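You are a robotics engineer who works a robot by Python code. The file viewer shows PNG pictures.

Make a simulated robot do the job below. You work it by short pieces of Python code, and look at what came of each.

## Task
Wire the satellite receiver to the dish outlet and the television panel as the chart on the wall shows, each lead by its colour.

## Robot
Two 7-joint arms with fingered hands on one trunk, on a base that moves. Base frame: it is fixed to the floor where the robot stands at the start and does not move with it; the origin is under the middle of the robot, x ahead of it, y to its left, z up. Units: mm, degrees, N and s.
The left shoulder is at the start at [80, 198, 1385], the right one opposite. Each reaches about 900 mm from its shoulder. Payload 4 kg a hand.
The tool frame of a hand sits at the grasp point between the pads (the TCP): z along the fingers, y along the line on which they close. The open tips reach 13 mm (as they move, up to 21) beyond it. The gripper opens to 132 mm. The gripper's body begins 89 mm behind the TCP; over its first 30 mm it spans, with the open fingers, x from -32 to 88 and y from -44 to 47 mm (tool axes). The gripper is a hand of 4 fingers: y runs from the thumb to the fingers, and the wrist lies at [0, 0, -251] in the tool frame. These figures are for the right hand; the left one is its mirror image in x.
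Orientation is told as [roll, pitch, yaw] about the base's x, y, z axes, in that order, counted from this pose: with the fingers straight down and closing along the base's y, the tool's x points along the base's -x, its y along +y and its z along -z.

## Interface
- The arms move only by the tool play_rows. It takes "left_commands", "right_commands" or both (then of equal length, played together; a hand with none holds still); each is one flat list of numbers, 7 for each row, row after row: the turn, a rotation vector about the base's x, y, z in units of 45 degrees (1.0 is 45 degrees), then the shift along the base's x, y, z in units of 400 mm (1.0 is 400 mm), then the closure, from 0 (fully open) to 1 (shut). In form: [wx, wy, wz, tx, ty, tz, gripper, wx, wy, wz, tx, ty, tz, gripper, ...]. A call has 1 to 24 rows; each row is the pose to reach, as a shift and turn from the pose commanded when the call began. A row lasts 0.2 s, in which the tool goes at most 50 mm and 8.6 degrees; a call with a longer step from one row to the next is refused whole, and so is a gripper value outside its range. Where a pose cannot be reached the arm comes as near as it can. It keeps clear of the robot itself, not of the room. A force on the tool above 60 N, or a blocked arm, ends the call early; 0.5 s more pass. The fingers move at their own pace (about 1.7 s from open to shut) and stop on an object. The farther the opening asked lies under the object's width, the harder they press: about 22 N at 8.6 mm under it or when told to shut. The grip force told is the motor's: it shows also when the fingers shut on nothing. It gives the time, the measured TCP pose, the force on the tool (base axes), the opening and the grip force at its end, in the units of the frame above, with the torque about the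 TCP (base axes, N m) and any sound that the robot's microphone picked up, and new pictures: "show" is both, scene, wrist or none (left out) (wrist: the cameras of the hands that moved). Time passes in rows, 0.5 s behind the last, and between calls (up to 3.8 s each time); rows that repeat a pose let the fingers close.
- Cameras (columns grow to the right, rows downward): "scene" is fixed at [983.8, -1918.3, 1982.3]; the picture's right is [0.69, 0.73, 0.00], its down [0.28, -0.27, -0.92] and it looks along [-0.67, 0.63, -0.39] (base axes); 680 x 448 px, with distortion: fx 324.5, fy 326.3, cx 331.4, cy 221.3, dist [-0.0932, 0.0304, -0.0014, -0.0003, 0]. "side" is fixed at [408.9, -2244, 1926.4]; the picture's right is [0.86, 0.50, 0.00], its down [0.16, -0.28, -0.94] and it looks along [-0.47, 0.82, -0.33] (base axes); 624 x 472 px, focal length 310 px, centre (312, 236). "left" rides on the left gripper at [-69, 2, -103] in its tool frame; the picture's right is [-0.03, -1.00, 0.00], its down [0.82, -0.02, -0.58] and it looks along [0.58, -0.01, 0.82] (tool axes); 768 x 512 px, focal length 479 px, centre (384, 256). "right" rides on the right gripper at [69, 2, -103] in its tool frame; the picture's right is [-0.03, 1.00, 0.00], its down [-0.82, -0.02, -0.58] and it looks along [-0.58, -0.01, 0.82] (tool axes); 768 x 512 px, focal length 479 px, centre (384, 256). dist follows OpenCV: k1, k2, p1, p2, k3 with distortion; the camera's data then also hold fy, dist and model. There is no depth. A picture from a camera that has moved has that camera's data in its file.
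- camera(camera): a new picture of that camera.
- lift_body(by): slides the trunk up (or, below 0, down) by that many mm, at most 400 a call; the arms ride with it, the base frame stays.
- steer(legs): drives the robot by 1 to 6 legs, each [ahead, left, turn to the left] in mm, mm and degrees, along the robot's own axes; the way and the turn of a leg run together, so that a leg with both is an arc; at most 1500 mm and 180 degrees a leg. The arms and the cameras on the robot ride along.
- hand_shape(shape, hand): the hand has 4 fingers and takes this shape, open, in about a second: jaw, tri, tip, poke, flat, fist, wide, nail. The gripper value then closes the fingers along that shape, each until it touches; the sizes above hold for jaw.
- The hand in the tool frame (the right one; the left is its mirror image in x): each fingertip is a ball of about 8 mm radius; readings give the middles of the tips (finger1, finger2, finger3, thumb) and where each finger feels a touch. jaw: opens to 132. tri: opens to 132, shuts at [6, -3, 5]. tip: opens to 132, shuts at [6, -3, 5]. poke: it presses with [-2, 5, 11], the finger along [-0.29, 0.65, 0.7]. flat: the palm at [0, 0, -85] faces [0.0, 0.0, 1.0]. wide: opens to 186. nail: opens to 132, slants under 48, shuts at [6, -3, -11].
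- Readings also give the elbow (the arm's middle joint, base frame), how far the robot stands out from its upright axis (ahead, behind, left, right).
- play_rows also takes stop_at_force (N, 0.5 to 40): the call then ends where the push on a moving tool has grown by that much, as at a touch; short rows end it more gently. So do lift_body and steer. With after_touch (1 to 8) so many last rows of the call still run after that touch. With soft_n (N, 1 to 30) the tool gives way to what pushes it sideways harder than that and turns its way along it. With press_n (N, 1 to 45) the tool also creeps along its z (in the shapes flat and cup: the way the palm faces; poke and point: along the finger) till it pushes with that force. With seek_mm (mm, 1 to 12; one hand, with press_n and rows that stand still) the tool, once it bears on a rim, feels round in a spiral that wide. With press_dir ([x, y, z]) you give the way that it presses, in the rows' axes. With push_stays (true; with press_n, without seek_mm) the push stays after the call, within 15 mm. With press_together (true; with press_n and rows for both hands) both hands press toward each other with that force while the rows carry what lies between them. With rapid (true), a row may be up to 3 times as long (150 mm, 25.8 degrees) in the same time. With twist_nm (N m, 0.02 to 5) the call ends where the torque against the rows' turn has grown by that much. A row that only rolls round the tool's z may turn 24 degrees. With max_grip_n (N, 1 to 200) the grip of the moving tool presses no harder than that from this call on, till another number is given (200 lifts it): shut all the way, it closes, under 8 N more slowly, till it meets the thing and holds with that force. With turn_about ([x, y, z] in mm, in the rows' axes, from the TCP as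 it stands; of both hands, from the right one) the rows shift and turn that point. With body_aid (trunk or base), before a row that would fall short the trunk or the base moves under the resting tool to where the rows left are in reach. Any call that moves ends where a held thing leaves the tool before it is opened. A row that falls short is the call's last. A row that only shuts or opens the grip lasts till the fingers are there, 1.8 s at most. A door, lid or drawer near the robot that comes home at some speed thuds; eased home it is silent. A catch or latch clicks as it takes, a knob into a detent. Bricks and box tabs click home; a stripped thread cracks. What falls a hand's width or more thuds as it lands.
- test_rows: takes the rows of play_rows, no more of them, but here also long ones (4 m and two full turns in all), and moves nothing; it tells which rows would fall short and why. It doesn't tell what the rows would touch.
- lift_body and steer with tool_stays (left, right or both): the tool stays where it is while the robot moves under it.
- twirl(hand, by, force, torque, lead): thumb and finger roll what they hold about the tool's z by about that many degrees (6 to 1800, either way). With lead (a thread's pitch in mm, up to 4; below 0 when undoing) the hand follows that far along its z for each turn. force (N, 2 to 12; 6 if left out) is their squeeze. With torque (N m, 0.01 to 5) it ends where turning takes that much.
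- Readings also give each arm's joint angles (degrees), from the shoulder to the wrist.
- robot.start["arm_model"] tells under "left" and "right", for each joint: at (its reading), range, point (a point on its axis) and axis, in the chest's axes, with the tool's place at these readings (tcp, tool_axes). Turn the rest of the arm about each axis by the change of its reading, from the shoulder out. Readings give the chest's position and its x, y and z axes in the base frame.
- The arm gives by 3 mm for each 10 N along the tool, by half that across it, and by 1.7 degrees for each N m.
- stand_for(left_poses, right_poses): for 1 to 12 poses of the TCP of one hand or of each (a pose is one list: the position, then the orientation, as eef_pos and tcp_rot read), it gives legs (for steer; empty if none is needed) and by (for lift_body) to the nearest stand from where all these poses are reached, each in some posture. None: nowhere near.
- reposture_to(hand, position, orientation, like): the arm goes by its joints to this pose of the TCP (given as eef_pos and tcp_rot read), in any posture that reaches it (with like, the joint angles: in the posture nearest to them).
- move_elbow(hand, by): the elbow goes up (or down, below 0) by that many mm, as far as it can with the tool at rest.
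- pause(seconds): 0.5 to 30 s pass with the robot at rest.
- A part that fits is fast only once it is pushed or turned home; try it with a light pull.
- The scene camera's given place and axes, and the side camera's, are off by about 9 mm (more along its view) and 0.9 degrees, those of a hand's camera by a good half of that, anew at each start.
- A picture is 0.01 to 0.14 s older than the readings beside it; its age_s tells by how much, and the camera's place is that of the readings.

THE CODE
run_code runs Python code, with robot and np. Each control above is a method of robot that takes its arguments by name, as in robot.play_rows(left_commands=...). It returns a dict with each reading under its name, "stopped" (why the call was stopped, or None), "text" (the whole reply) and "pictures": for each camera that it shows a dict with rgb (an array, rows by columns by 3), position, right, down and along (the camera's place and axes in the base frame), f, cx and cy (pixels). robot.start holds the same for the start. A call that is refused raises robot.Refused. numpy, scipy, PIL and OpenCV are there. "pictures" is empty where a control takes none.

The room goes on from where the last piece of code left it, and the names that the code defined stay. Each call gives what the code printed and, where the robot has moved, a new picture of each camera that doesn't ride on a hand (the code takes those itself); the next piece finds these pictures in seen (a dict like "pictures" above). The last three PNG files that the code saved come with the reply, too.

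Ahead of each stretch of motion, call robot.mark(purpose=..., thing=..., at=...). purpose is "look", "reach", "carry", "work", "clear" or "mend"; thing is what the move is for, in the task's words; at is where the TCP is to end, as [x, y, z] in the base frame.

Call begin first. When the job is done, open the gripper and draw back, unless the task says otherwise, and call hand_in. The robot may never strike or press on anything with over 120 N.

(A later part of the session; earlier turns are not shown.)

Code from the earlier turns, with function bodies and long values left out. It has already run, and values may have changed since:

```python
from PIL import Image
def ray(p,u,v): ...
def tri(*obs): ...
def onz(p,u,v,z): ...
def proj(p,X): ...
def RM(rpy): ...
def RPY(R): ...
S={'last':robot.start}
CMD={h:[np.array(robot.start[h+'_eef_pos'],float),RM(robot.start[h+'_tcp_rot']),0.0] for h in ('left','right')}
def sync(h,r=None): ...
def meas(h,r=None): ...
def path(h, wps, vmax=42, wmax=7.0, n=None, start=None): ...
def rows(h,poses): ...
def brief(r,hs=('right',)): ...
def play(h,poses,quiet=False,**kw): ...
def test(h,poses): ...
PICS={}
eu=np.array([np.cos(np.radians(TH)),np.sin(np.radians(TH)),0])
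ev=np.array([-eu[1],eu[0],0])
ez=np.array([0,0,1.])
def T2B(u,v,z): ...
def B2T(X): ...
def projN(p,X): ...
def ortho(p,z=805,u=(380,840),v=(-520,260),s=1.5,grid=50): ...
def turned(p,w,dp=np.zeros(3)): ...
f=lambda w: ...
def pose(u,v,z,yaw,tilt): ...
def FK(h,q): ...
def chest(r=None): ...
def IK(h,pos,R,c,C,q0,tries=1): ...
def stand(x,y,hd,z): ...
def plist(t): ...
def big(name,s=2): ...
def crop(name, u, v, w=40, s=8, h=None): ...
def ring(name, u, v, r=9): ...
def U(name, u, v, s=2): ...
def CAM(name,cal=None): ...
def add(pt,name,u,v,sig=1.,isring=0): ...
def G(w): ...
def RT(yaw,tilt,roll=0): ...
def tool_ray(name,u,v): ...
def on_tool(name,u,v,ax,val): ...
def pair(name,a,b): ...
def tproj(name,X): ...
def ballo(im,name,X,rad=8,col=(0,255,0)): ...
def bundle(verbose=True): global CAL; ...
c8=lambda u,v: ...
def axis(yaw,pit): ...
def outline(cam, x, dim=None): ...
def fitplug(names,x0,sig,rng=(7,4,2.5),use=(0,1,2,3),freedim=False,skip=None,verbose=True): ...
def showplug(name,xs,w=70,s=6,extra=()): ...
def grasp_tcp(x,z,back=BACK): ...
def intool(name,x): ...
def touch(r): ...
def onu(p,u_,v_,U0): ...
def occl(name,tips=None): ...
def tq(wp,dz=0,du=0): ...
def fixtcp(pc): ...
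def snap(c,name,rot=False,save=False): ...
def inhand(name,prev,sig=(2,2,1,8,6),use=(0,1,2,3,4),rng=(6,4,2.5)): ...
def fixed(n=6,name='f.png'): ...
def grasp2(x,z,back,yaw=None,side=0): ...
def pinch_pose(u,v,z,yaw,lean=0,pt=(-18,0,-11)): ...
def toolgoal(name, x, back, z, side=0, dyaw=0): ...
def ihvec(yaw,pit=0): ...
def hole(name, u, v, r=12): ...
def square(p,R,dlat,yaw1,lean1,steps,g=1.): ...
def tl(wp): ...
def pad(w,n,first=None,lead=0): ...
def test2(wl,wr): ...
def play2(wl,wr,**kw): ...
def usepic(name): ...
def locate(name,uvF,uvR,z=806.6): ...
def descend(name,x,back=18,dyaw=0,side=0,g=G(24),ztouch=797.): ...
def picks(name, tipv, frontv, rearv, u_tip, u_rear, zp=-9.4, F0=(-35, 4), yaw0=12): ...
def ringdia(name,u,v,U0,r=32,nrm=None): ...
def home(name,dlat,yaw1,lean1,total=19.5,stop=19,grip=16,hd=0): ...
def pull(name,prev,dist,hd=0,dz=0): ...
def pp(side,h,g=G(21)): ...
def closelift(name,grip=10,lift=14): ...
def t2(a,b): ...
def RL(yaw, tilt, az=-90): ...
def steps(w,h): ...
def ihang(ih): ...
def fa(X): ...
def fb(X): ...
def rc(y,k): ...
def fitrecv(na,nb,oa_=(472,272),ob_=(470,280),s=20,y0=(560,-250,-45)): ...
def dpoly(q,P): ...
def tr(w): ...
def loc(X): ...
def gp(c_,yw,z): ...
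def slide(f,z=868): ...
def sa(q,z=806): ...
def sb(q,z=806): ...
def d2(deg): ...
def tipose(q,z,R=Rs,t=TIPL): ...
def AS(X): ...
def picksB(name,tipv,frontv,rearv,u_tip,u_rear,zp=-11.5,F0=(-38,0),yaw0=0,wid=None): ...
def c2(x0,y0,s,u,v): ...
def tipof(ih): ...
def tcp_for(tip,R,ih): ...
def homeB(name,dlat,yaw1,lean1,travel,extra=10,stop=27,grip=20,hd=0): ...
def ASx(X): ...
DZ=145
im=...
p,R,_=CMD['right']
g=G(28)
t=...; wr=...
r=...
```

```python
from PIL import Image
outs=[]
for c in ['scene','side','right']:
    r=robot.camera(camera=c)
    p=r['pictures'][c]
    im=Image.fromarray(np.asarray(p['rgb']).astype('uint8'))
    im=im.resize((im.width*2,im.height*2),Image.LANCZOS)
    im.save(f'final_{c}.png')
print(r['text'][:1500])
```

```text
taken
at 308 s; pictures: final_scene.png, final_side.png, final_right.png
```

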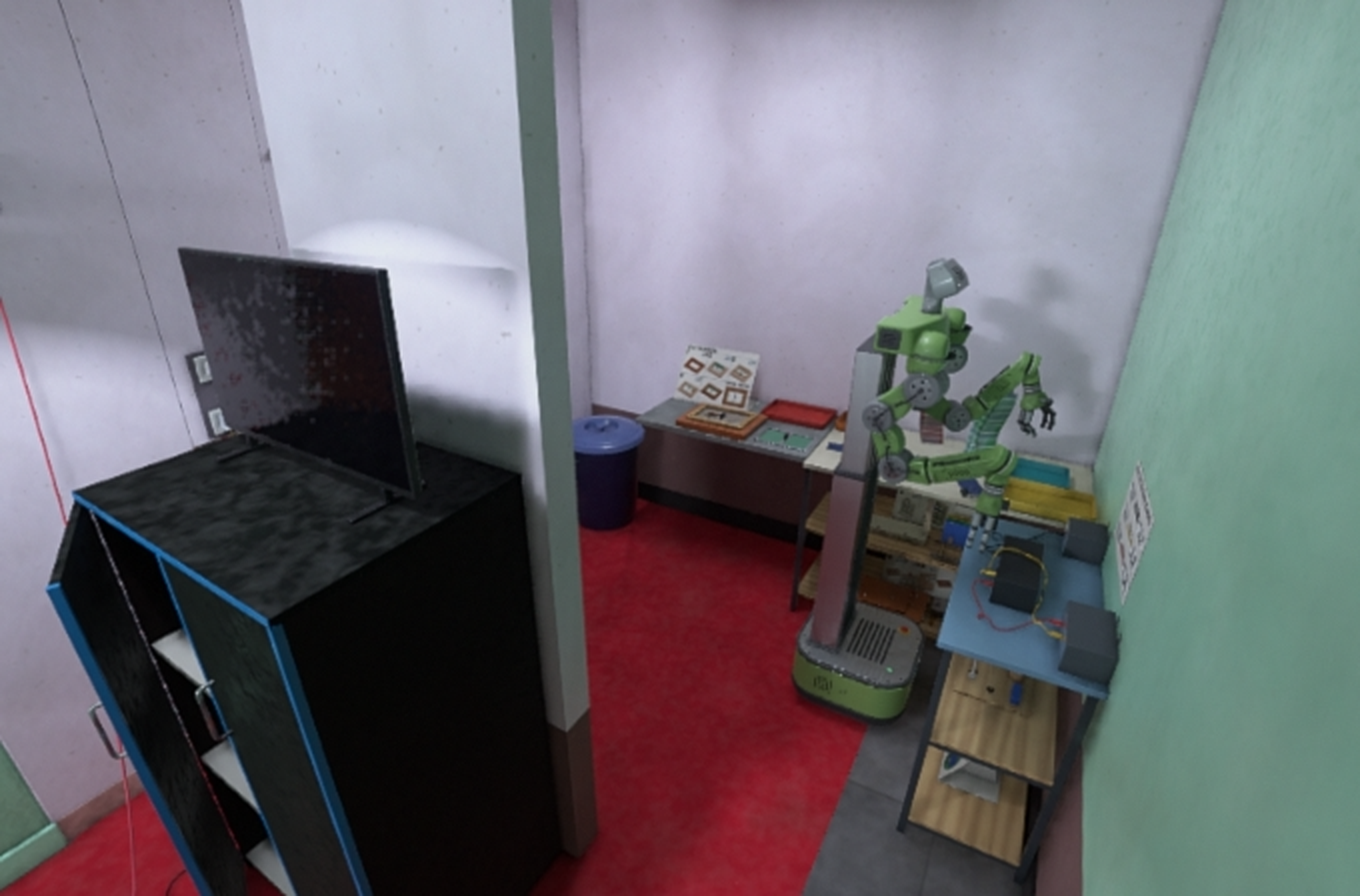

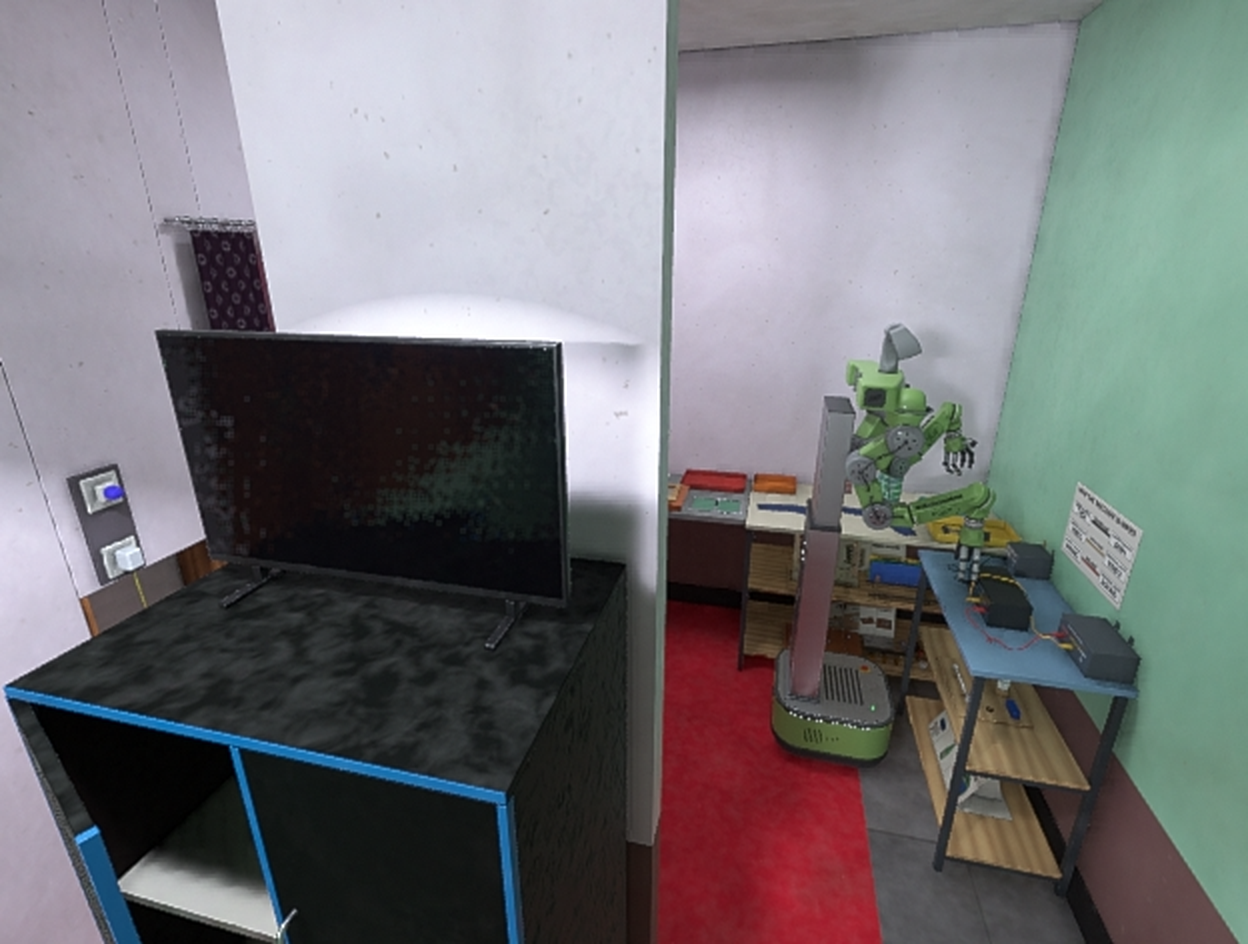

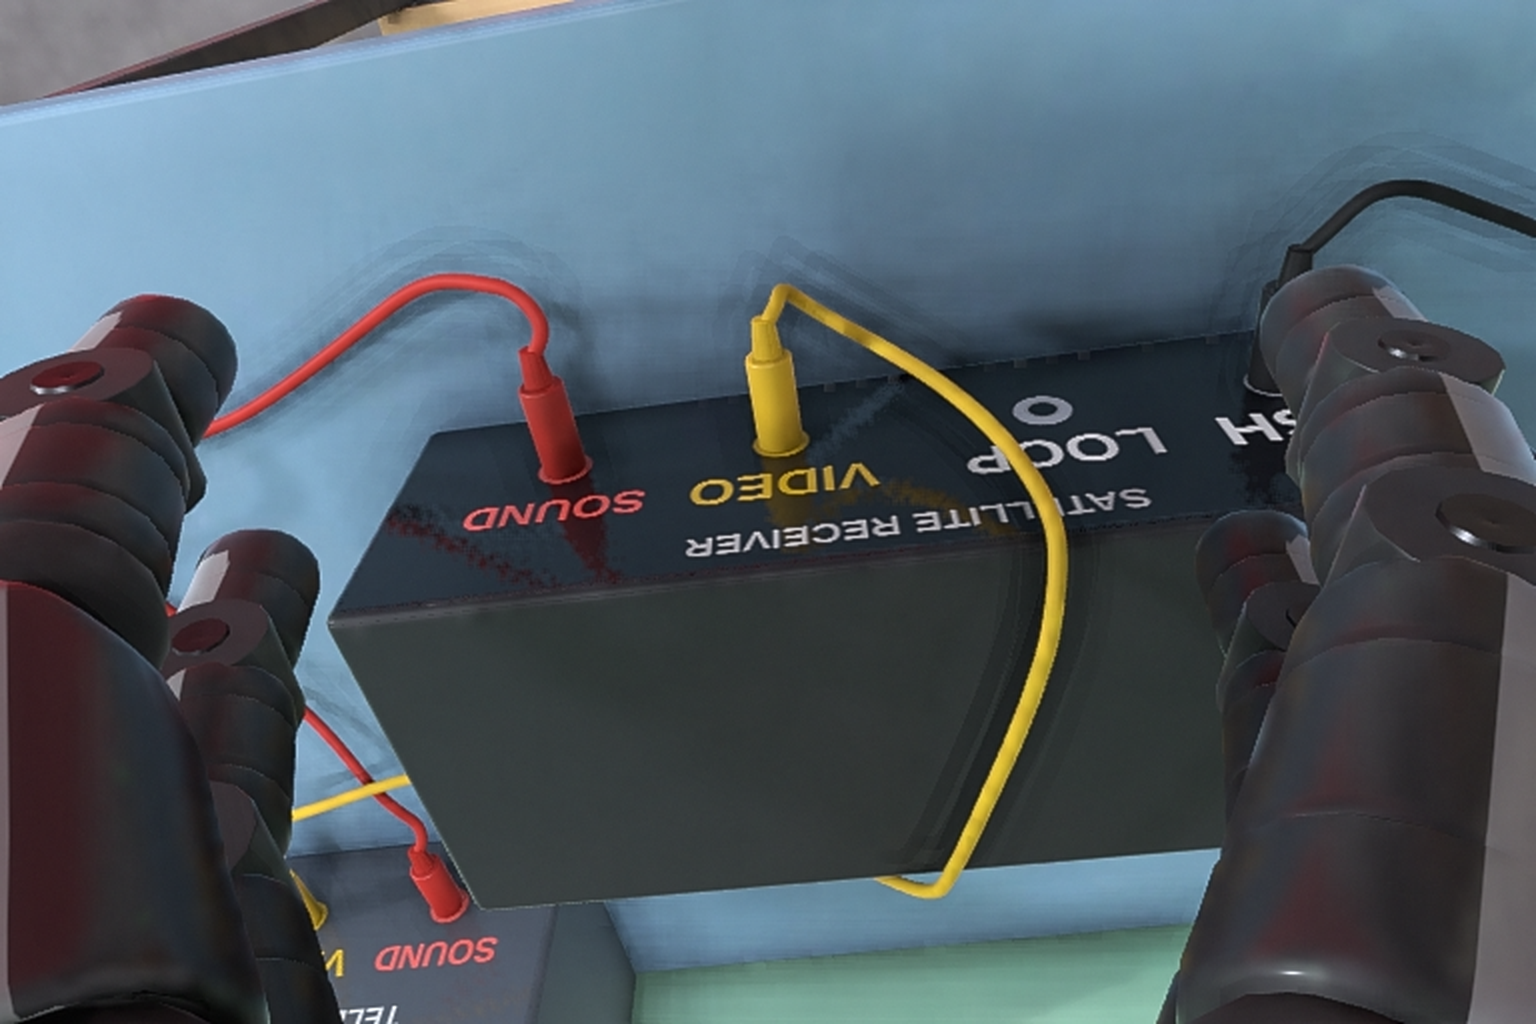

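```python
r=robot.camera(camera='left')
p=r['pictures']['left']
im=Image.fromarray(np.asarray(p['rgb']).astype('uint8')).rotate(180)
im.resize((im.width*2,im.height*2),Image.LANCZOS).save('final_left.png')
def avg(c,n=6):
    return np.mean([np.asarray(robot.camera(camera=c)['pictures'][c]['rgb']).astype(float) for _ in range(n)],0)
a=avg('scene'); 
a=255*(a/255)**0.7
Image.fromarray(a.astype('uint8')).crop((455,220,595,360)).resize((1120,1120),Image.LANCZOS).save('final_s1.png')
a=avg('side'); a=255*(a/255)**0.7
Image.fromarray(a.astype('uint8')).crop((450,225,590,365)).resize((1120,1120),Image.LANCZOS).save('final_s2.png')
```

```text
at 308 s; pictures: final_left.png, final_s1.png, final_s2.png
```

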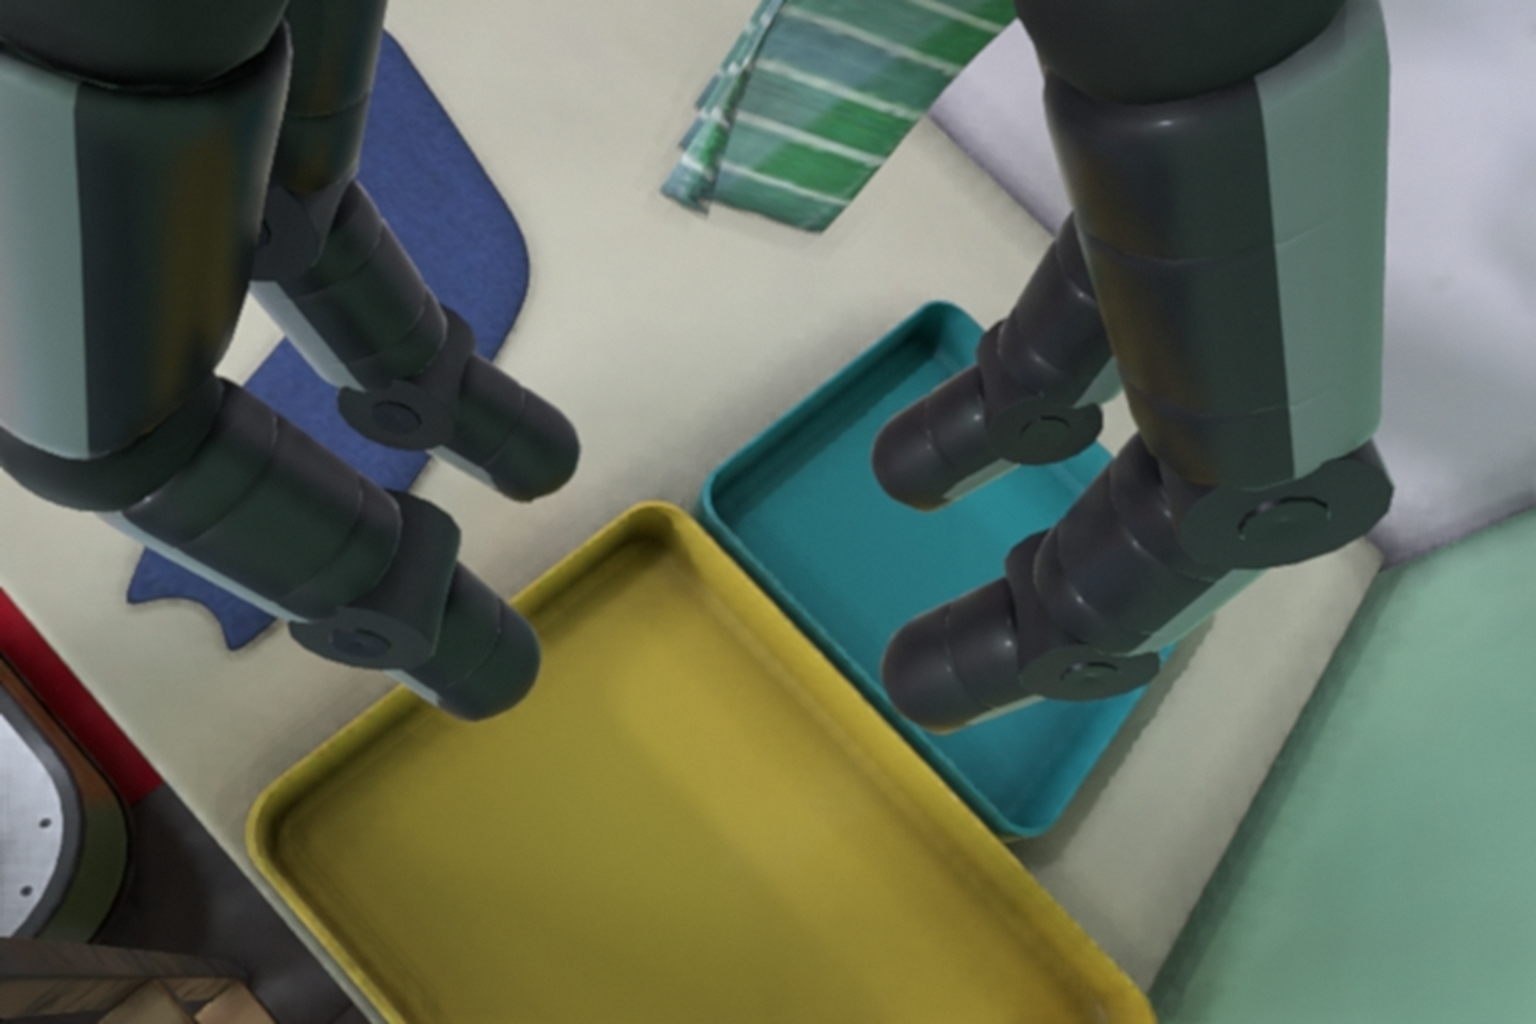

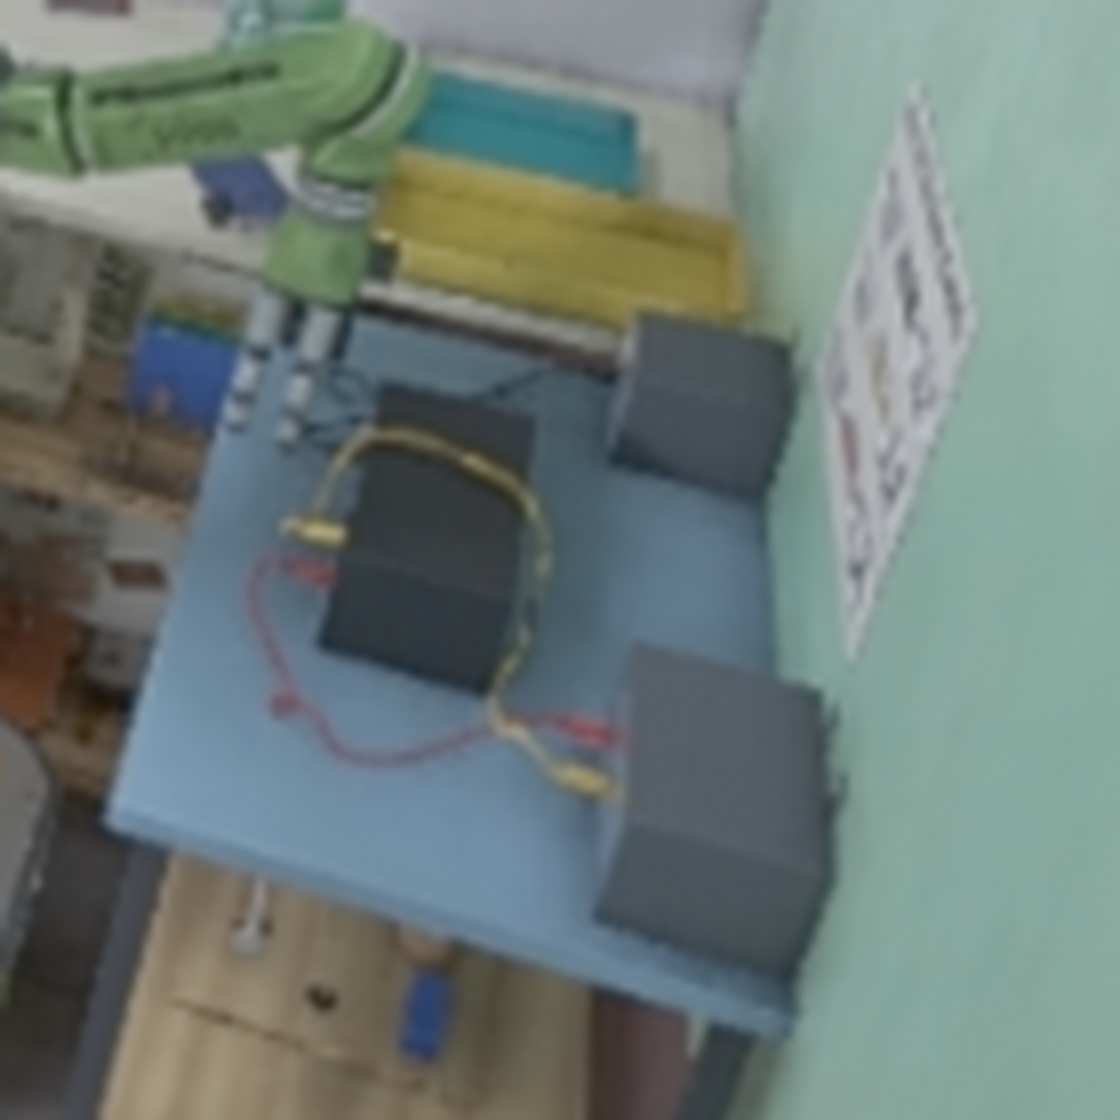

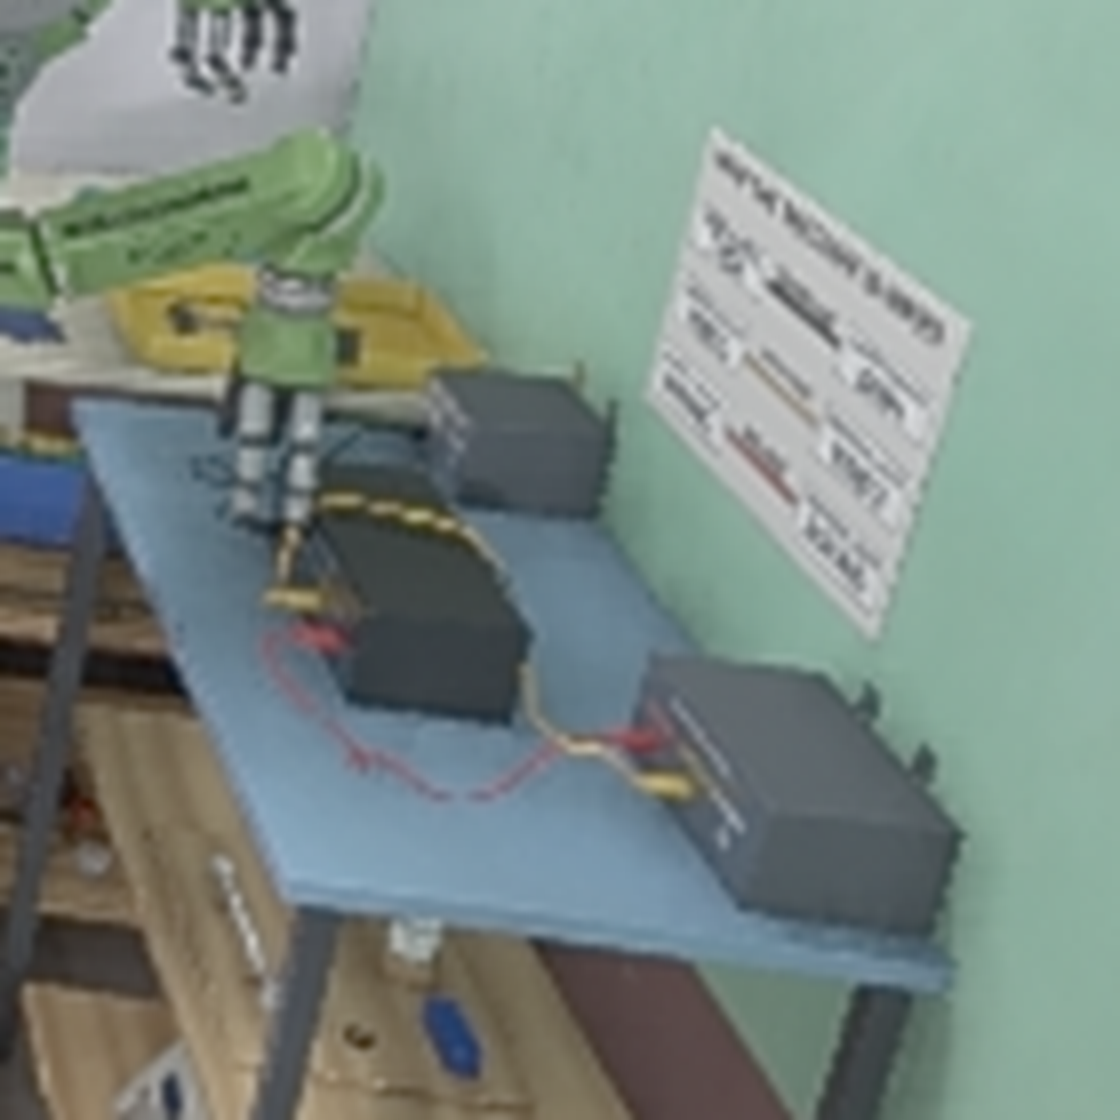

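Request:
hand_in()

```text
Handed in.
```

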